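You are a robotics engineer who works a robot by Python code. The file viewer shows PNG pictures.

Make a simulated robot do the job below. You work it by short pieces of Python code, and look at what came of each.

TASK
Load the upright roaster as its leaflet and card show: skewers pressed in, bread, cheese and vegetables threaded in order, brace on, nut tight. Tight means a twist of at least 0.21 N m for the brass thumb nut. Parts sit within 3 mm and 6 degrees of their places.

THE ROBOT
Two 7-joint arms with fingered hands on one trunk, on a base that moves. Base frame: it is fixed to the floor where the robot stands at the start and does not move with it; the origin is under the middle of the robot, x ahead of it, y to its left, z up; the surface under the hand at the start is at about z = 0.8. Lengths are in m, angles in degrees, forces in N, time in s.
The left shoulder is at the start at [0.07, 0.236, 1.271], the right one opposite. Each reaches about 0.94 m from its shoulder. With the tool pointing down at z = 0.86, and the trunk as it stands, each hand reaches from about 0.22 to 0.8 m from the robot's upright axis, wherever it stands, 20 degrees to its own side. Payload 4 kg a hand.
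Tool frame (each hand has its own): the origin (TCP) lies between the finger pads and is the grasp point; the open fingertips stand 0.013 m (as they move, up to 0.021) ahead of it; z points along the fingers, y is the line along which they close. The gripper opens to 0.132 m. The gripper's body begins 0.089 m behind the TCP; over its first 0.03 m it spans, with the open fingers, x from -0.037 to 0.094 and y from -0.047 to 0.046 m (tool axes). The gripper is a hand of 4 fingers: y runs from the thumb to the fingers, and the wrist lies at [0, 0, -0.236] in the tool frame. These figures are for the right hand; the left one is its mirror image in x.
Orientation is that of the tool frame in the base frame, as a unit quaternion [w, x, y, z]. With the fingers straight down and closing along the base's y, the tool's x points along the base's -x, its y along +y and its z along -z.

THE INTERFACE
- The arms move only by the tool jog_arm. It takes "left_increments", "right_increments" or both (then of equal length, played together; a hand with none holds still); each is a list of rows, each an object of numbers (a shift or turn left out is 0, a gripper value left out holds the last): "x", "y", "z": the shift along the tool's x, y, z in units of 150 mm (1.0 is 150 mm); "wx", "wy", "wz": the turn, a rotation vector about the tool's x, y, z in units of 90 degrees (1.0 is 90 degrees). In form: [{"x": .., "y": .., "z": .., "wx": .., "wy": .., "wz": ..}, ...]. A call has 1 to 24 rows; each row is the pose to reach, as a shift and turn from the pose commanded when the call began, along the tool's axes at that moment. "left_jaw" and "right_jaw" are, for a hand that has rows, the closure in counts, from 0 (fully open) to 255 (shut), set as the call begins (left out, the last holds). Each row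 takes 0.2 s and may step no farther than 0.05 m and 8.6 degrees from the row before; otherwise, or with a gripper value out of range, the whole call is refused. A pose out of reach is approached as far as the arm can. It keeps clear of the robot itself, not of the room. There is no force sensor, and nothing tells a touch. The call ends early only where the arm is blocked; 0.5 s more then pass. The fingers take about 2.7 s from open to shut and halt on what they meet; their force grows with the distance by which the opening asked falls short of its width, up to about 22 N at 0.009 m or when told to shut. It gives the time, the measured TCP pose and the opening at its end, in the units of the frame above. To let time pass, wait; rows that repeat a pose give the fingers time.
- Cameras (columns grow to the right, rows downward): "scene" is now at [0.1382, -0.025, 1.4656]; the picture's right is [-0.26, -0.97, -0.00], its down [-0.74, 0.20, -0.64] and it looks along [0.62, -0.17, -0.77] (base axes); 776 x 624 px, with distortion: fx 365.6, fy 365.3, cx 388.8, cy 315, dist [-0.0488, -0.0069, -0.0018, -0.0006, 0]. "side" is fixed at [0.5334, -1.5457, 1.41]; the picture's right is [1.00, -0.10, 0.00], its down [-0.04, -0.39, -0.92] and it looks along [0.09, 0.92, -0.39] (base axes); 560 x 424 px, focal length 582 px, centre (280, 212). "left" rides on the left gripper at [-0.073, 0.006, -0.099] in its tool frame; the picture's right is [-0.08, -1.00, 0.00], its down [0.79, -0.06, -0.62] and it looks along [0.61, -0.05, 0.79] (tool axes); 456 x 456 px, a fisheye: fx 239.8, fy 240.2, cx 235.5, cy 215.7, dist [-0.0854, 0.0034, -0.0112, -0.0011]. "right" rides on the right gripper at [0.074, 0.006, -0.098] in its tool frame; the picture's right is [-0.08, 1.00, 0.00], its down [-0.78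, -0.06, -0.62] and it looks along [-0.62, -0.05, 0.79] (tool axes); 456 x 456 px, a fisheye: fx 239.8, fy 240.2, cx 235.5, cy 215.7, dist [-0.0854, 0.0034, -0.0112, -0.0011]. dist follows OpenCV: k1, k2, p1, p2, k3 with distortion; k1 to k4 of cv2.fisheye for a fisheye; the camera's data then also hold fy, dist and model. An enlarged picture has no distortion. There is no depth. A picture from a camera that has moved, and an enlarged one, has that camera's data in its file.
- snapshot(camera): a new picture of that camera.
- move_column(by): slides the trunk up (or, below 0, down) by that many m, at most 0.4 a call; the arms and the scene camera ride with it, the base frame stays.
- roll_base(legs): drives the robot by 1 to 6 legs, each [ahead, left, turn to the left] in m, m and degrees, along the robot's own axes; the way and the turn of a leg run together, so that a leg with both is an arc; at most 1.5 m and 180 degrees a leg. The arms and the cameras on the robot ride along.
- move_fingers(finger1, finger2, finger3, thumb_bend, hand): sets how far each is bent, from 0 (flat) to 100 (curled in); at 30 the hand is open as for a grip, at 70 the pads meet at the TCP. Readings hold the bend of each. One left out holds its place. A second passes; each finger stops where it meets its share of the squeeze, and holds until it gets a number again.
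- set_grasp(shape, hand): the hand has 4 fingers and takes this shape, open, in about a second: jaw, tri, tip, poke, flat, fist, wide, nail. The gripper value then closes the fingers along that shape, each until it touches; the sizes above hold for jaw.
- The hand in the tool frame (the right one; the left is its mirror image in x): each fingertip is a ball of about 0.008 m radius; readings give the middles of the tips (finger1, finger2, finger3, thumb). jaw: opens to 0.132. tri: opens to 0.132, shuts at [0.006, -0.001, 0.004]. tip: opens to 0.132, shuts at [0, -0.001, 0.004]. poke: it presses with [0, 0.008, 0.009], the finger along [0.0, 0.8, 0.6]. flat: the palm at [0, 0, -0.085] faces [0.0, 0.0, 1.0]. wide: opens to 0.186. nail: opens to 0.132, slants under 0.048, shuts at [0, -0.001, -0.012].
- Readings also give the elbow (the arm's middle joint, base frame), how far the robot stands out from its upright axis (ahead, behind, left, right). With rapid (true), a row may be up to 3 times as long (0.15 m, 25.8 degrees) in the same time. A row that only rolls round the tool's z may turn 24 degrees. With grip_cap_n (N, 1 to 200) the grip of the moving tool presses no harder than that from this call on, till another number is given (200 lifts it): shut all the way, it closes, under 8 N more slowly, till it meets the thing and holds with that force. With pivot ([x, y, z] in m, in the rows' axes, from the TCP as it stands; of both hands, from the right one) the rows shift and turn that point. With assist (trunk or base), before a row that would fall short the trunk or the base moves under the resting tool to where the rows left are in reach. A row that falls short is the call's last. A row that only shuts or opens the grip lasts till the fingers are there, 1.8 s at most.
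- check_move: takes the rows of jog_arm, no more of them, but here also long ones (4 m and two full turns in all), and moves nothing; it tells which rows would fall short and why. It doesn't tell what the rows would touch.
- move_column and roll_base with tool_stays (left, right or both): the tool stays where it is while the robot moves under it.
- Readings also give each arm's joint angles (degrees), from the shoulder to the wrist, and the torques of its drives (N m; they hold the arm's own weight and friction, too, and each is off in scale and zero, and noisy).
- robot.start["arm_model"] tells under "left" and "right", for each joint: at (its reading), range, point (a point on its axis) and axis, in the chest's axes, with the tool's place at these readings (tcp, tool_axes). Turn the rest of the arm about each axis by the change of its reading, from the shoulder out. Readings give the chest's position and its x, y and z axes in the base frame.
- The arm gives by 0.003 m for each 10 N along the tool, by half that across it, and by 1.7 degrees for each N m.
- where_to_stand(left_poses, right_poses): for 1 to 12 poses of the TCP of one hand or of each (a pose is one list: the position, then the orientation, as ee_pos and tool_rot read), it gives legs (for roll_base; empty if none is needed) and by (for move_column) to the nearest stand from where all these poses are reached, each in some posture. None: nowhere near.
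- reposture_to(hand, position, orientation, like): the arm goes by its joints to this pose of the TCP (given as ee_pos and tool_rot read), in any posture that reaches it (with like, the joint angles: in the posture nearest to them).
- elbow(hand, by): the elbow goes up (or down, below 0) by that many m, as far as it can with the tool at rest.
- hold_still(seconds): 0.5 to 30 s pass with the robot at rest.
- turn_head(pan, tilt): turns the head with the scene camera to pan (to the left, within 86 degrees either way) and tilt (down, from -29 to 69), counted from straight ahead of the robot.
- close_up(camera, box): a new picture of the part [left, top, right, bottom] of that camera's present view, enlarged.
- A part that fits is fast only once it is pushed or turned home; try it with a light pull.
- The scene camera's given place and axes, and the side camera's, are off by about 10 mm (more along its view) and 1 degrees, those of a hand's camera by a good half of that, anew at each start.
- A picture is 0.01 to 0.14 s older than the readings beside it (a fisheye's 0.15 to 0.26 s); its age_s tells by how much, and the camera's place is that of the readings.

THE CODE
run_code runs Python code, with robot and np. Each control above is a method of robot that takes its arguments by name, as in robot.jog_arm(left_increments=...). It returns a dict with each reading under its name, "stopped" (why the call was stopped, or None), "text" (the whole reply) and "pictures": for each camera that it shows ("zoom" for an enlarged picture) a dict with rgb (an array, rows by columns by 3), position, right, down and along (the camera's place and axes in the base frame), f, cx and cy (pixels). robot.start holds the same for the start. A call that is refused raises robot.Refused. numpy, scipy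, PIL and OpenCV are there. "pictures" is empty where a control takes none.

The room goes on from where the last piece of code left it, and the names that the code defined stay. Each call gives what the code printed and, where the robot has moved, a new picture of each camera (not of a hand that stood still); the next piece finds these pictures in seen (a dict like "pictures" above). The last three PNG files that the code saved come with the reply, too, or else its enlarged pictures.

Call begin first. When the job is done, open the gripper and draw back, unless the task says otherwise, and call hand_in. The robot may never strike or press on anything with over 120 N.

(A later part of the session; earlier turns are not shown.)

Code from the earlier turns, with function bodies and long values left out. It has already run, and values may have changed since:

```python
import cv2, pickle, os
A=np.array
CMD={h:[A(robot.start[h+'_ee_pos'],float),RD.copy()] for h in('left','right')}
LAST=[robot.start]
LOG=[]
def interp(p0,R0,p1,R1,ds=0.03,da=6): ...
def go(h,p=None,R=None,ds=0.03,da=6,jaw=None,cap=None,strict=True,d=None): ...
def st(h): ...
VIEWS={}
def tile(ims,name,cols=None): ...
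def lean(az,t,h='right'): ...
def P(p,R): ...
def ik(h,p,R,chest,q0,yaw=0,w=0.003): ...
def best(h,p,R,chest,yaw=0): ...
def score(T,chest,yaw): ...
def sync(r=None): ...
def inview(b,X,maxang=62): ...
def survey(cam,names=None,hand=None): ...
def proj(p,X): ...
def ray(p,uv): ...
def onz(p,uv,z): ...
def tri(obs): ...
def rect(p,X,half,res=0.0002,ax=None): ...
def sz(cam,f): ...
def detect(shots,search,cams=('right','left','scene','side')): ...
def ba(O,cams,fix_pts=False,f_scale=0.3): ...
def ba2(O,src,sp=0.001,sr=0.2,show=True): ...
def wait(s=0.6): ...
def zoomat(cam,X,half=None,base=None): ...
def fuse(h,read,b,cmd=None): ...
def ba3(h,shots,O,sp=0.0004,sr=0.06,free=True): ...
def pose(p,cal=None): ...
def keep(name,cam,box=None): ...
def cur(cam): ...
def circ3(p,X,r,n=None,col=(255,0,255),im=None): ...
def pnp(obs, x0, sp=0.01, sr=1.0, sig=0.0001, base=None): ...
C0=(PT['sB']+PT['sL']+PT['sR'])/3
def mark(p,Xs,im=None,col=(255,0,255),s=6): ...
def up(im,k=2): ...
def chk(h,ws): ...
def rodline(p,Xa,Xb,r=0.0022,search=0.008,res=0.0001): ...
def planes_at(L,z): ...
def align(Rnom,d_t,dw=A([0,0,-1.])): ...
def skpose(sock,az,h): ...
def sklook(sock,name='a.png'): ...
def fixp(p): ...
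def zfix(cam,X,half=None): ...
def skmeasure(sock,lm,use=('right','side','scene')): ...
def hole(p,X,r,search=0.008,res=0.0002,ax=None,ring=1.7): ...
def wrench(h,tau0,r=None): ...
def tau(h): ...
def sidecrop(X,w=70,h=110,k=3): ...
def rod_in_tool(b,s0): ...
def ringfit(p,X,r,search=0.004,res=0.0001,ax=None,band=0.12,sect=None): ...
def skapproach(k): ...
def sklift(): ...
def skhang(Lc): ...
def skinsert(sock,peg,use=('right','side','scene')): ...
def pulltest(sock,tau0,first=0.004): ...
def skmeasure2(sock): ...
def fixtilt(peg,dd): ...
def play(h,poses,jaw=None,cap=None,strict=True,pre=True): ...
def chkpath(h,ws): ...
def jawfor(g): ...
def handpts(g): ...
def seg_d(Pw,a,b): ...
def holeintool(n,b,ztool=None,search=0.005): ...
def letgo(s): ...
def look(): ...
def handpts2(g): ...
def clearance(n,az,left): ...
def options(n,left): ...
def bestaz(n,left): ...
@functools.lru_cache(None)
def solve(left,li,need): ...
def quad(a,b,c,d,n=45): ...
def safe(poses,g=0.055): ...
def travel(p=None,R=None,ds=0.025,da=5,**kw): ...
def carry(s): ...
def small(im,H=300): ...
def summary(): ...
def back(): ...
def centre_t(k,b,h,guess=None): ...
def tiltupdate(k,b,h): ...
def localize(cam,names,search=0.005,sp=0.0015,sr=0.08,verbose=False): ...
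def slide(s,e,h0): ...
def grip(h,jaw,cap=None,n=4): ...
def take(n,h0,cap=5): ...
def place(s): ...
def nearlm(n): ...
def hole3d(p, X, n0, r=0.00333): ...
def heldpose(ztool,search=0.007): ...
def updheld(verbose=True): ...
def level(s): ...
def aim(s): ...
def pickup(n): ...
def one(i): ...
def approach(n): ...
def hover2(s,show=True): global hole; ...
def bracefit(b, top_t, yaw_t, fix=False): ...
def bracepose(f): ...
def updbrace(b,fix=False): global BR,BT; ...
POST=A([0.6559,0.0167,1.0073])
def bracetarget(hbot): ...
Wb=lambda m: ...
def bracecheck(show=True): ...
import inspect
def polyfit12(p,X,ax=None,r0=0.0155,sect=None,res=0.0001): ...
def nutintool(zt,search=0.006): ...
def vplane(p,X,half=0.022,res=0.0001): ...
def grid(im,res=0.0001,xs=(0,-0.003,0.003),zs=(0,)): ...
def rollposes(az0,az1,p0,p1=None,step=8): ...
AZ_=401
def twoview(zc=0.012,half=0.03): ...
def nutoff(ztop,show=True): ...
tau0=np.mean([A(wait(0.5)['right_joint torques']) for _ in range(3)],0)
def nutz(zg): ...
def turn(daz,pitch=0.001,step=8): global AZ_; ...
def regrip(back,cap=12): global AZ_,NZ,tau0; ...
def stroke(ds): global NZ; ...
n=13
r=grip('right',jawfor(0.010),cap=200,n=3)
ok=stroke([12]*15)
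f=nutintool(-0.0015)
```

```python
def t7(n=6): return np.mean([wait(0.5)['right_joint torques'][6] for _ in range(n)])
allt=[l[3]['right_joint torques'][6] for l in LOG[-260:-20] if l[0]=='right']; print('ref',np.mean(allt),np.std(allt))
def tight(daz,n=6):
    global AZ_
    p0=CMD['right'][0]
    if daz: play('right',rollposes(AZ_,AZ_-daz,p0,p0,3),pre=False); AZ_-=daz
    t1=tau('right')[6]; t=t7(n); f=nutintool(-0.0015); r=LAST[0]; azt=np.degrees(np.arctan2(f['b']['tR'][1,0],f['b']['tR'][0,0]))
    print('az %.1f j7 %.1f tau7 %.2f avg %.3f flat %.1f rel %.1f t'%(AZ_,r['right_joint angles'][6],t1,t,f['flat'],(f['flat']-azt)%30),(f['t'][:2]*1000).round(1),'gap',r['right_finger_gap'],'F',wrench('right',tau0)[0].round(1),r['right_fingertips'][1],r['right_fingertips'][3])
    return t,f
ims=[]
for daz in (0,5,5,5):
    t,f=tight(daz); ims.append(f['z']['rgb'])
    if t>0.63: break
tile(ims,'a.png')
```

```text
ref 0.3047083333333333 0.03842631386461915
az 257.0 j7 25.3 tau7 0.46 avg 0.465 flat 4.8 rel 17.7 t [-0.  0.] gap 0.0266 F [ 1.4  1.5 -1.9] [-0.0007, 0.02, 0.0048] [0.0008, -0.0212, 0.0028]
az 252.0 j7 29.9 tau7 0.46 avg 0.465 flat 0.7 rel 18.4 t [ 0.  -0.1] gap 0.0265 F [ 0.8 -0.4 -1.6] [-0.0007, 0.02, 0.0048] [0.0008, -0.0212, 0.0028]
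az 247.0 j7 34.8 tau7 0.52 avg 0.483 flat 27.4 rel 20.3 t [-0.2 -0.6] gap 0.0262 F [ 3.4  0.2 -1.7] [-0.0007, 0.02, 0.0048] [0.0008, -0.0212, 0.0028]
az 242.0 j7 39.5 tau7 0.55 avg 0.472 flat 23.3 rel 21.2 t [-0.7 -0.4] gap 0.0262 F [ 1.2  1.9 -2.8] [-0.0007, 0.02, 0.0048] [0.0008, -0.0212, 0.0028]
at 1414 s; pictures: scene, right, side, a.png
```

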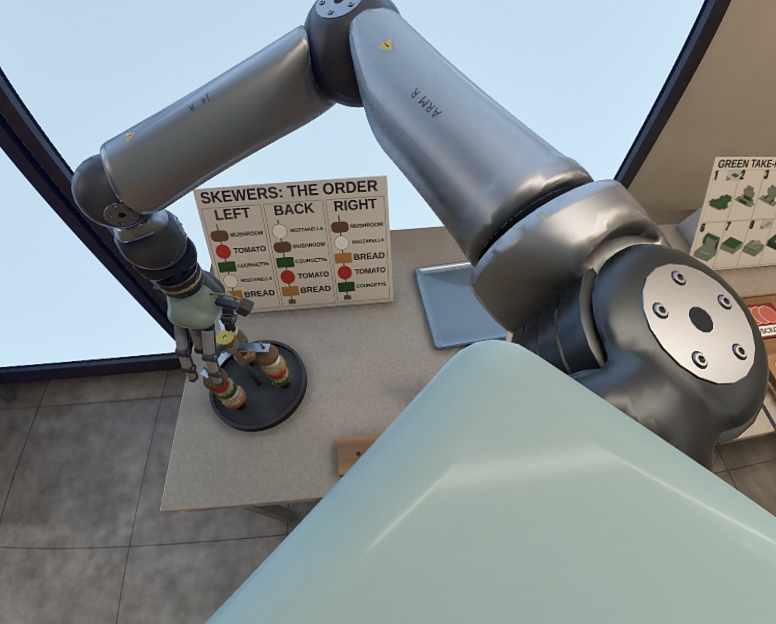

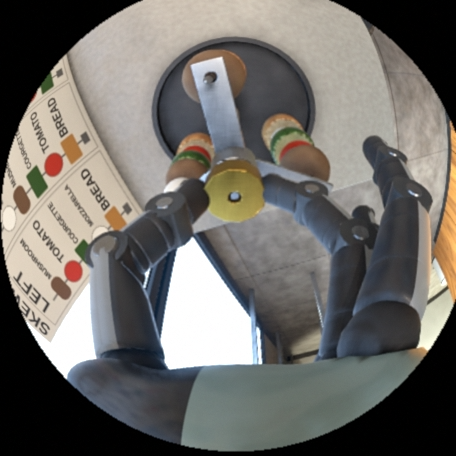

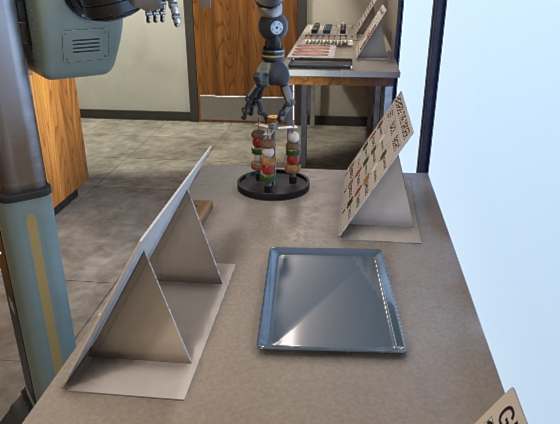

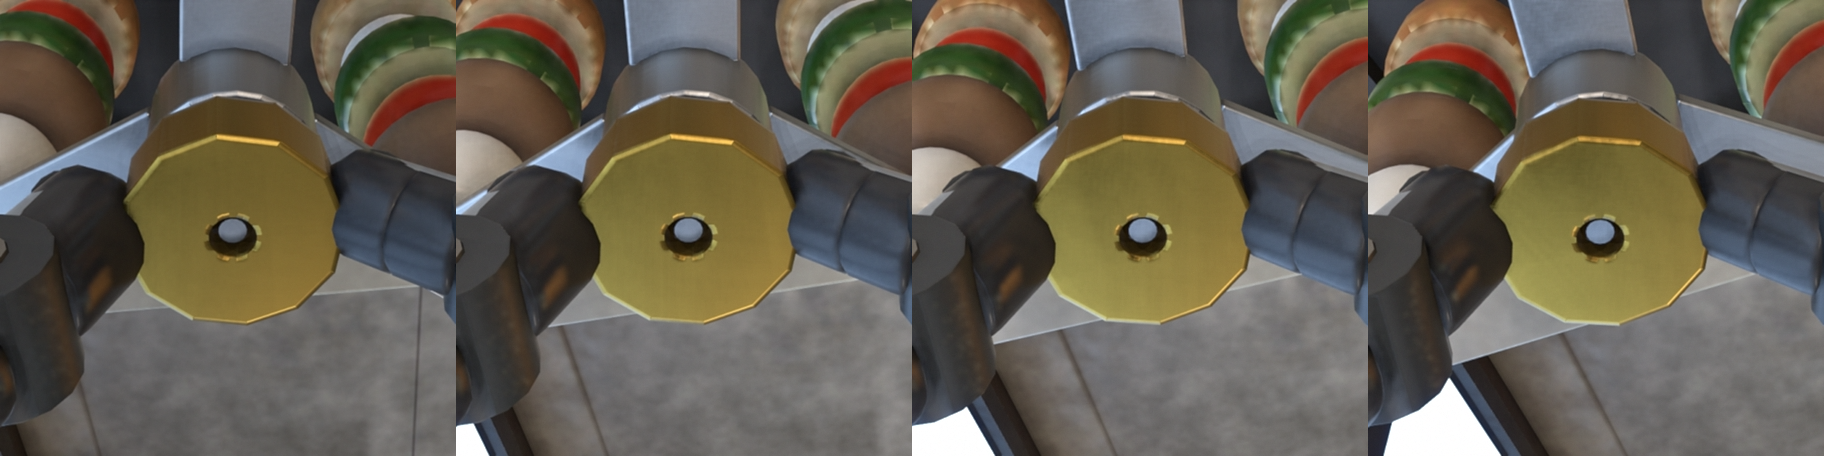

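```python
ims=[]; fl0=f['flat']
for daz in (6,6,6,6,6,6):
    t,f=tight(daz,5); ims.append(small(f['z']['rgb'],320)); dn=(fl0-f['flat']+15)%30-15; fl0=f['flat']; print('     nut moved %.1f'%dn)
    if t>0.62 or np.abs(f['t'][:2]).max()>0.003: break
tile(ims,'a.png')
```

```text
az 236.0 j7 45.4 tau7 0.54 avg 0.506 flat 19.0 rel 22.8 t [-0.9 -0.3] gap 0.0262 F [ 0.8  0.2 -1.2] [-0.0007, 0.02, 0.0048] [0.0008, -0.0212, 0.0028]
     nut moved 4.3
az 230.0 j7 50.6 tau7 0.44 avg 0.502 flat 13.7 rel 23.4 t [-0.7 -0.3] gap 0.0262 F [ 1.3 -0.2 -2.2] [-0.0007, 0.02, 0.0048] [0.0008, -0.0212, 0.0028]
     nut moved 5.2
az 224.0 j7 56.7 tau7 0.48 avg 0.550 flat 7.8 rel 23.5 t [-0.3 -0.2] gap 0.0262 F [ 0.1 -0.4 -1.5] [-0.0007, 0.02, 0.0048] [0.0008, -0.0212, 0.0028]
     nut moved 5.9
az 218.0 j7 63.1 tau7 0.51 avg 0.538 flat 4.2 rel 25.7 t [ 0.1 -0.3] gap 0.0262 F [ 0.4 -0.6 -1.3] [-0.0007, 0.02, 0.0048] [0.0008, -0.0212, 0.0028]
     nut moved 3.7
az 212.0 j7 68.7 tau7 0.52 avg 0.552 flat 28.8 rel 26.3 t [-0.1 -0. ] gap 0.0262 F [ 1.6  2.5 -3. ] [-0.0007, 0.02, 0.0048] [0.0008, -0.0212, 0.0028]
     nut moved 5.4
az 206.0 j7 74.5 tau7 0.55 avg 0.584 flat 24.1 rel 27.6 t [-0.3 -0. ] gap 0.0262 F [ 1.7  2.9 -2.5] [-0.0007, 0.02, 0.0048] [0.0008, -0.0212, 0.0028]
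     nut moved 4.7
at 1433 s; pictures: scene, right, side, a.png
```

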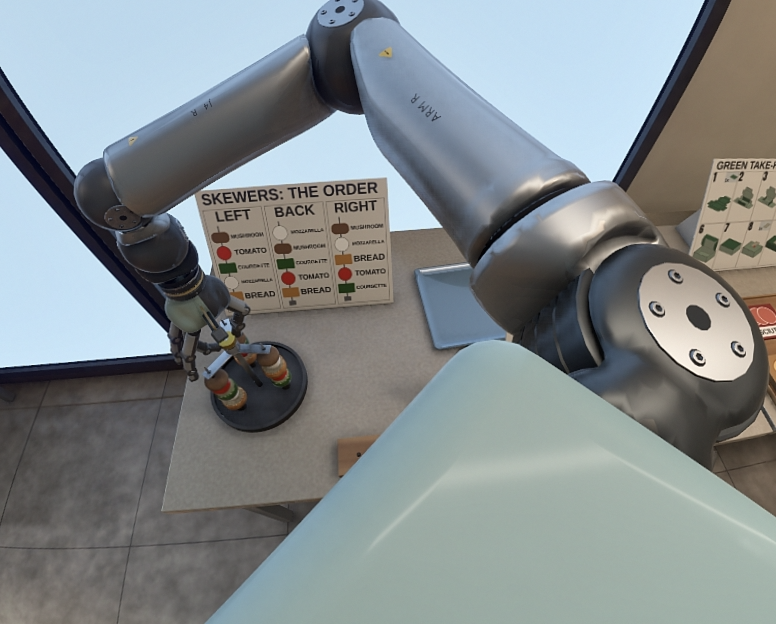

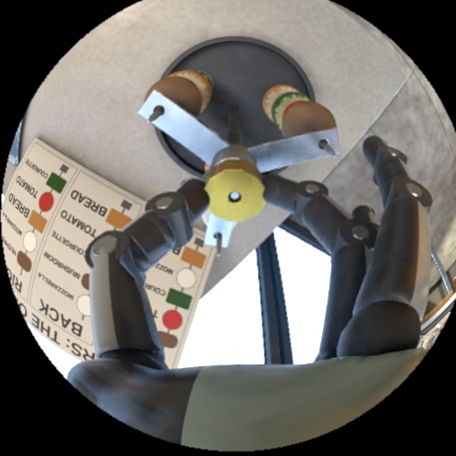

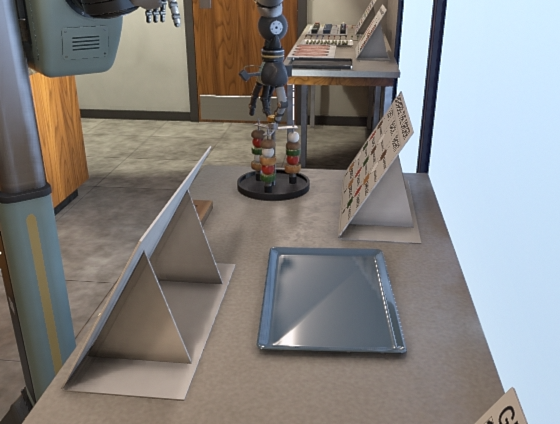

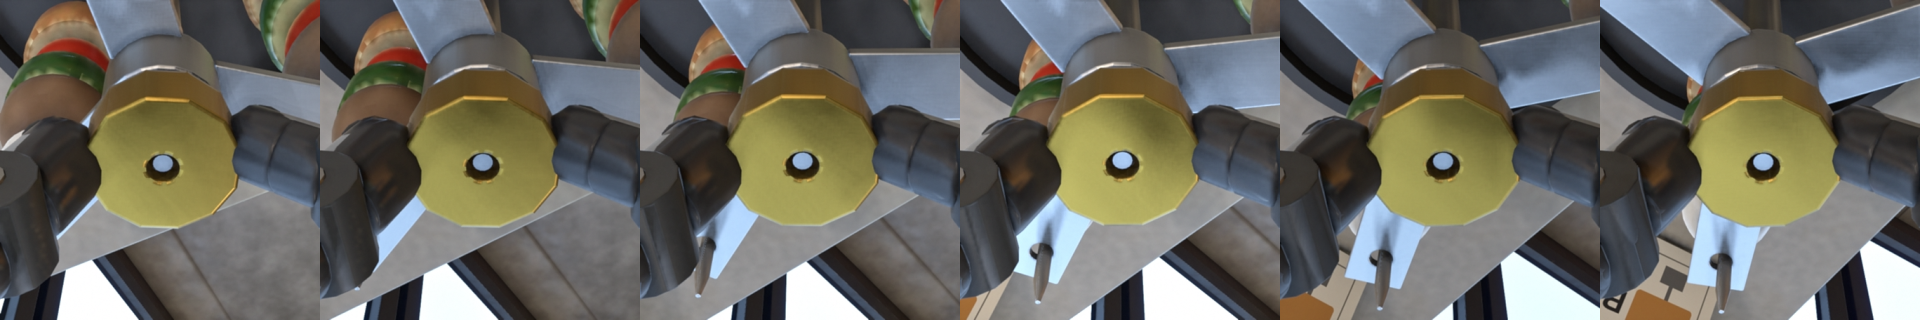

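```python
ims=[]
for daz in (6,6,5):
    t,f=tight(daz,10); ims.append(small(f['z']['rgb'],400)); dn=(fl0-f['flat']+15)%30-15; fl0=f['flat']; print('     nut moved %.1f'%dn)
    if t>0.605 or np.abs(f['t'][:2]).max()>0.003: break
TL=t7(16); print('loaded',TL)
tile(ims+[sidecrop(POST+[0,0,-0.005],70,50,4)],'a.png')
```

```text
az 200.0 j7 79.9 tau7 0.62 avg 0.582 flat 19.4 rel 28.7 t [-0.6  0. ] gap 0.0262 F [ 1.6  2.5 -2.9] [-0.0007, 0.02, 0.0048] [0.0008, -0.0212, 0.0028]
     nut moved 4.7
az 194.0 j7 86.7 tau7 0.60 avg 0.624 flat 14.6 rel 30.0 t [-0.7  0.1] gap 0.0262 F [ 1.4  2.2 -2. ] [-0.0007, 0.02, 0.0048] [0.0008, -0.0212, 0.0028]
     nut moved 4.8
loaded 0.6068749999999999
at 1453 s; pictures: scene, right, side, a.png
```

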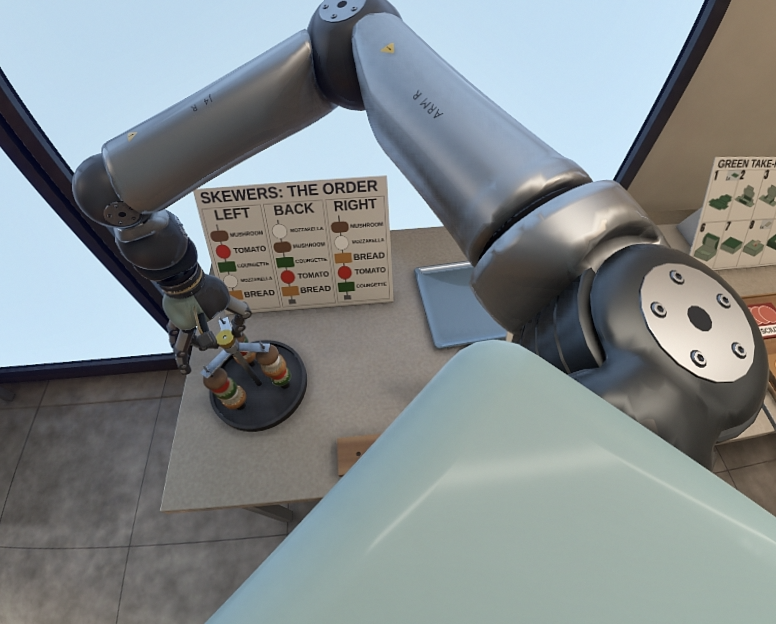

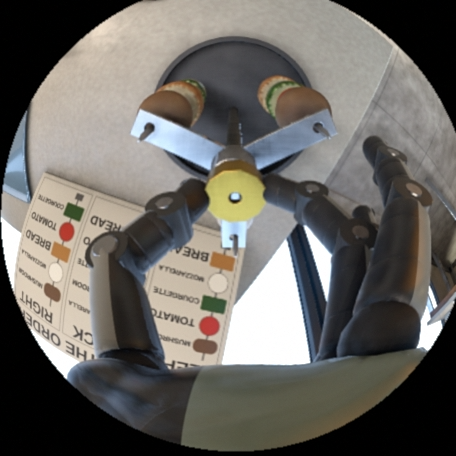

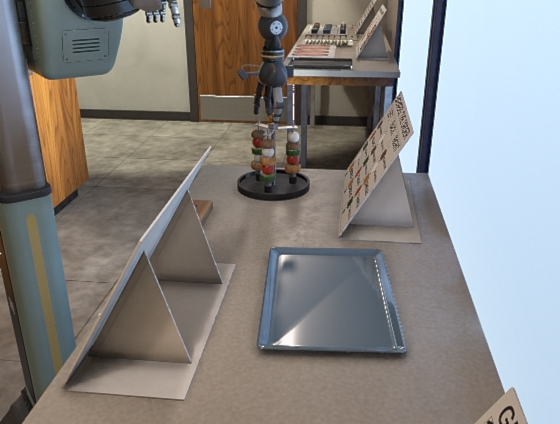

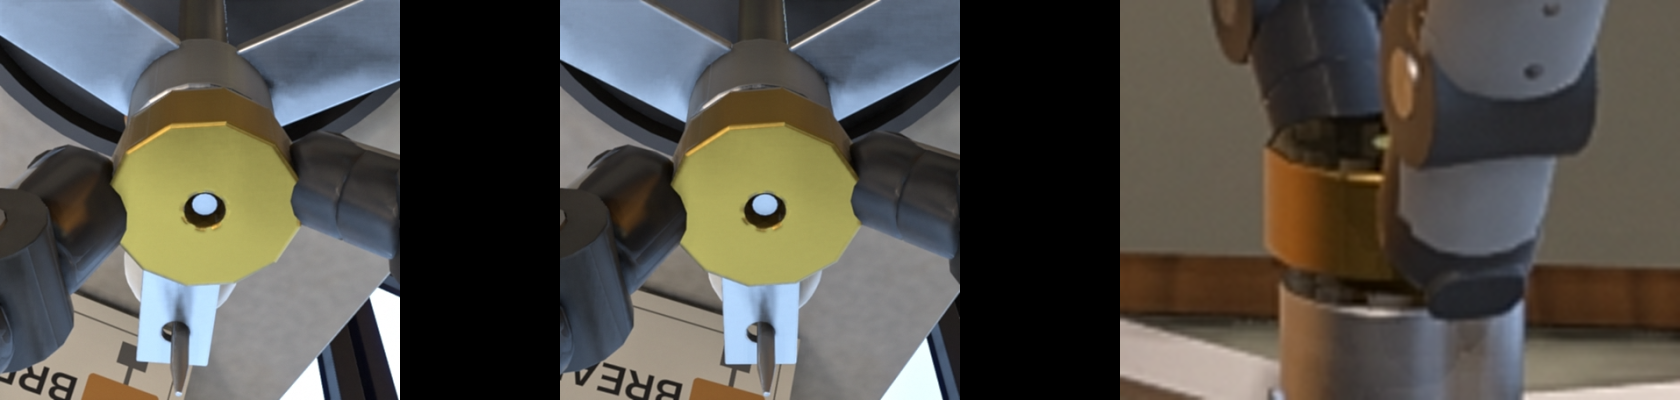

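```python
r=grip('right',jawfor(0.046),cap=200,n=4); print(r['right_finger_gap']); TU=t7(16); print('unloaded',TU,'twist',TL-TU)
f=nutintool(-0.0015); print('flat after release',f['flat'],'before',fl0)
if r['right_finger_gap']>0.04:
    go('right',d=[0,0,0.015],ds=0.004); go('right',[CMD['right'][0][0],CMD['right'][0][1],1.05],ds=0.012); wait()
print(st('right'), nutz(1.0093))
cur('side'); cur('scene')
tile([zoomat('scene',C0+[0,0,0.085],70)['rgb'],sidecrop(POST-[0,0,0.015],130,78,4)],'a.png')
```

```text
0.0471
unloaded 0.295625 twist 0.3112499999999999
flat after release 15.410676479338747 before 14.555715843696532
right t 1466.3 meas [0.6558 0.0176 1.0488] err mm [-2.1 -0.8 -1.2] deg [-0.21 -0.14  0.11] gap 0.0471 q [108.5, 22.2, -115.1, 96.4, -70.4, 14.8, 89.0] elb [0.6413, -0.2582, 1.4449] tau [20.17, -0.08, 5.01, -0.77, -0.35, 0.04, 0.31]
None (np.float64(1.0093735403374298), np.float32(0.90710676))
at 1466 s; pictures: scene, right, side
```

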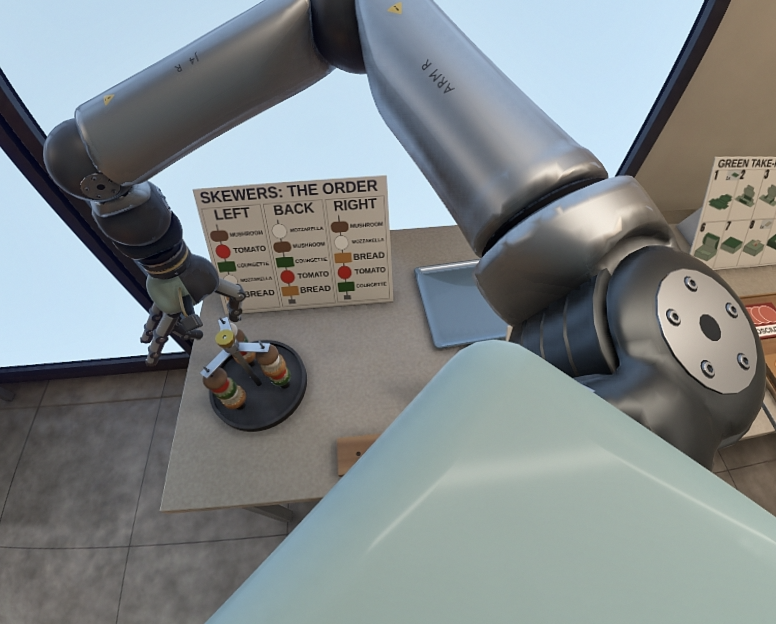

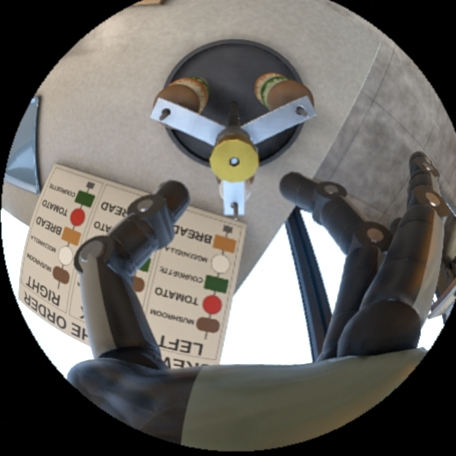

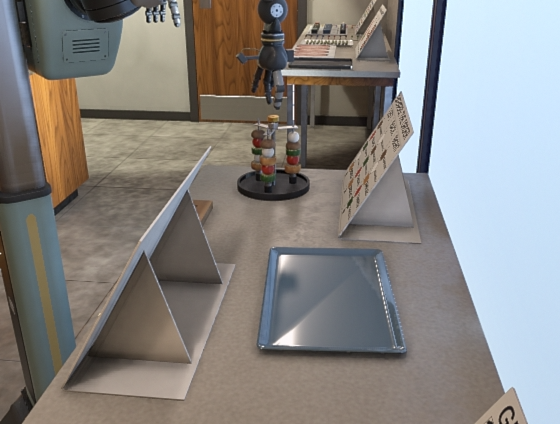

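```python
LAST[0]=robot.move_column(by=0.09); wait(); sync('right') if 'h' in inspect.signature(sync).parameters else sync()
print(st('right'))
tgt=A([0.56,-0.13,1.13]); Rt=lean(215,0); print(chkpath('right',[(tgt,Rt)]), safe(interp(*CMD['right'],tgt,Rt,0.008,3)))
travel(tgt,Rt); grip('right',0,cap=200,n=6); wait(); print(st('right'))
cur('side'); cur('scene')
save_=tile([zoomat('scene',C0+[0,0,0.085],62)['rgb'],cv2.resize(zoomat('side',C0+[0,0,0.085],62)['rgb'],None,fx=1.47,fy=1.47,interpolation=cv2.INTER_CUBIC)],'a.png')
```

```text
right t 1468.5 meas [0.6584 0.0174 1.1394] err mm [0. 0. 0.] deg [0. 0. 0.] gap 0.0471 q [108.4, 22.2, -115.2, 96.4, -70.3, 14.7, 89.0] elb [0.6378, -0.2614, 1.5375] tau [19.96, -0.33, 5.13, -1.09, -0.38, 0.12, 0.26]
None
every row is in reach (np.float64(0.2687237671018574), np.float64(0.11279759497606177))
right t 1474.6 meas [ 0.5556 -0.1295  1.1309] err mm [-4.4  0.5  0.9] deg [-0.  -0.  -0.2] gap 0.1317 q [113.1, 42.6, -117.6, 134.6, -70.1, 3.9, 84.0] elb [0.6429, -0.3876, 1.5366] tau [14.76, -2.43, 4.02, 0.52, -0.35, 0.05, 0.3]
None
at 1475 s; pictures: scene, right, left, side, a.png
```

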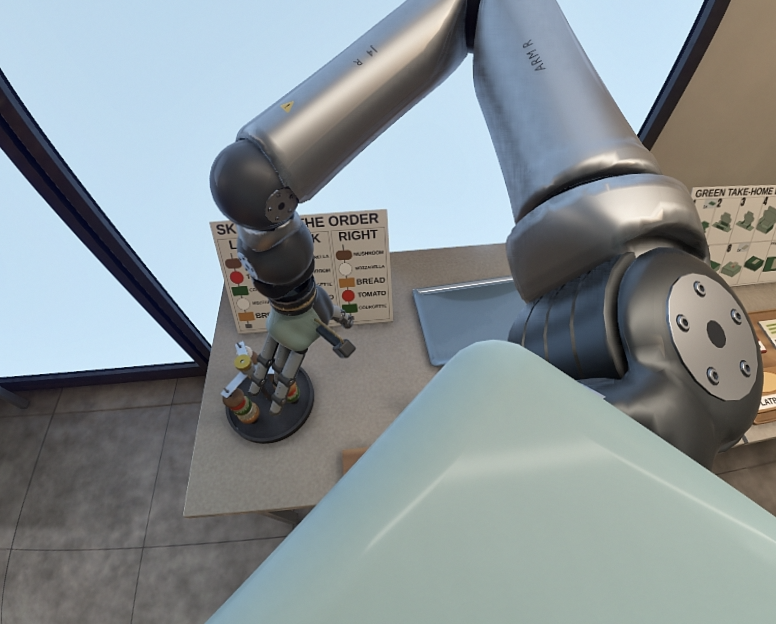

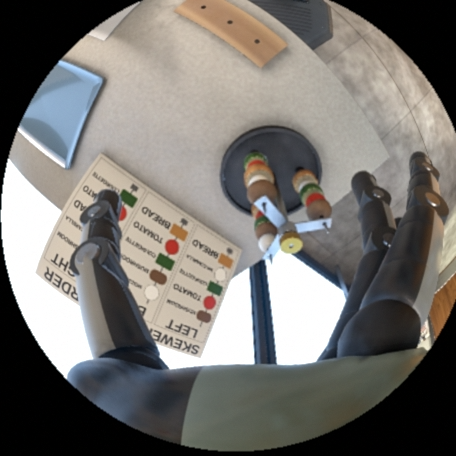

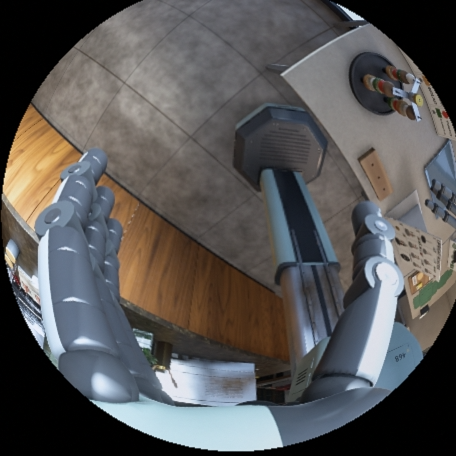

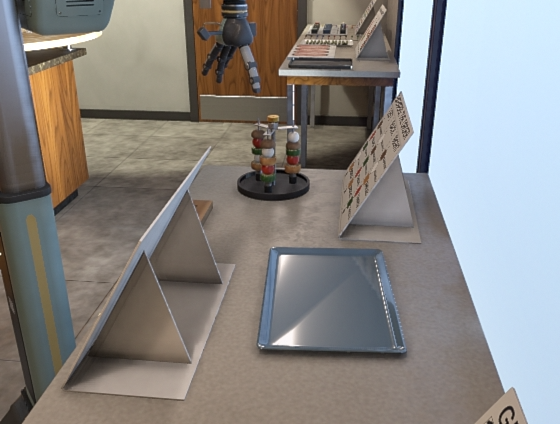

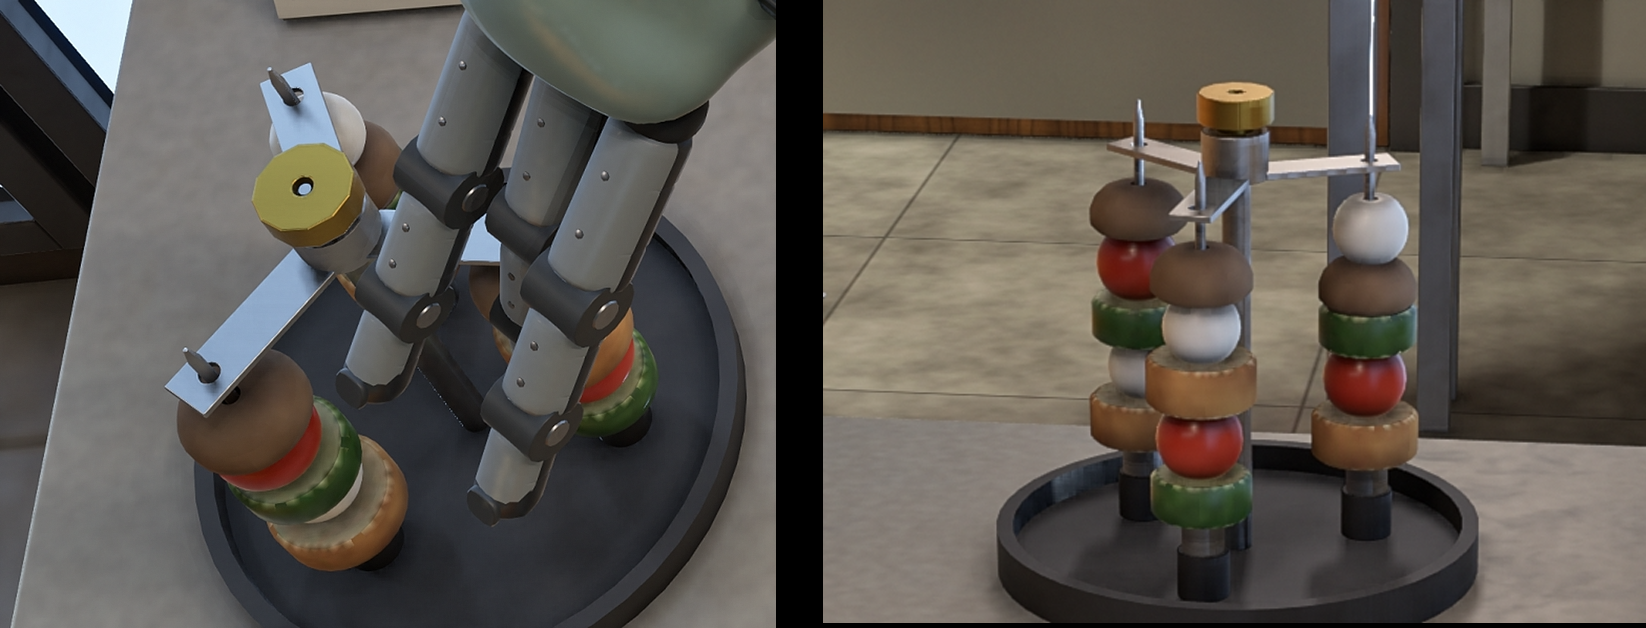

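```python
zl=robot.close_up(camera='left',box=[372,205,456,300])['pictures']['zoom']['rgb']
s0=np.asarray(robot.start['pictures']['side']['rgb']); s1=np.asarray(cur('side')['rgb'])
tile([s0,s1,up(zl,1)],'a.png')
s=np.asarray(robot.start['pictures']['scene']['rgb']); tile([s,np.asarray(VIEWS['card']['rgb'])],'b.png')
```

```text
at 1475 s; pictures: a.png, b.png
```

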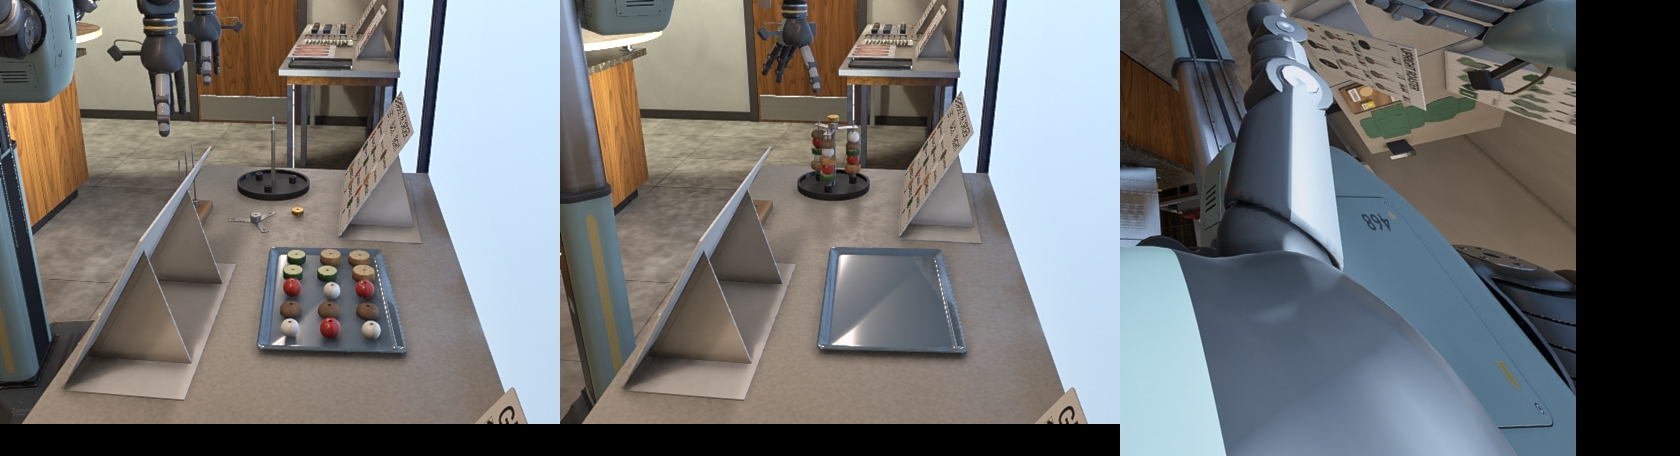

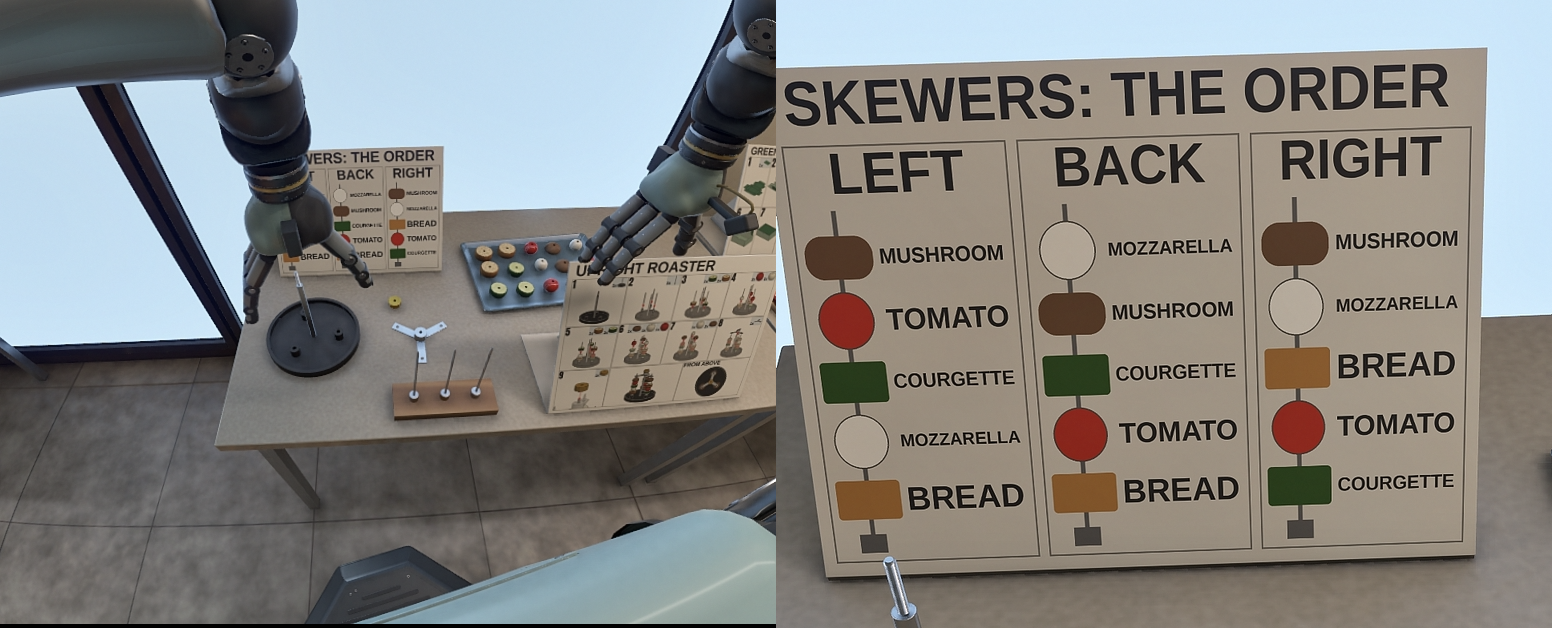

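Request:
hand_in()

```text
Handed in.
```

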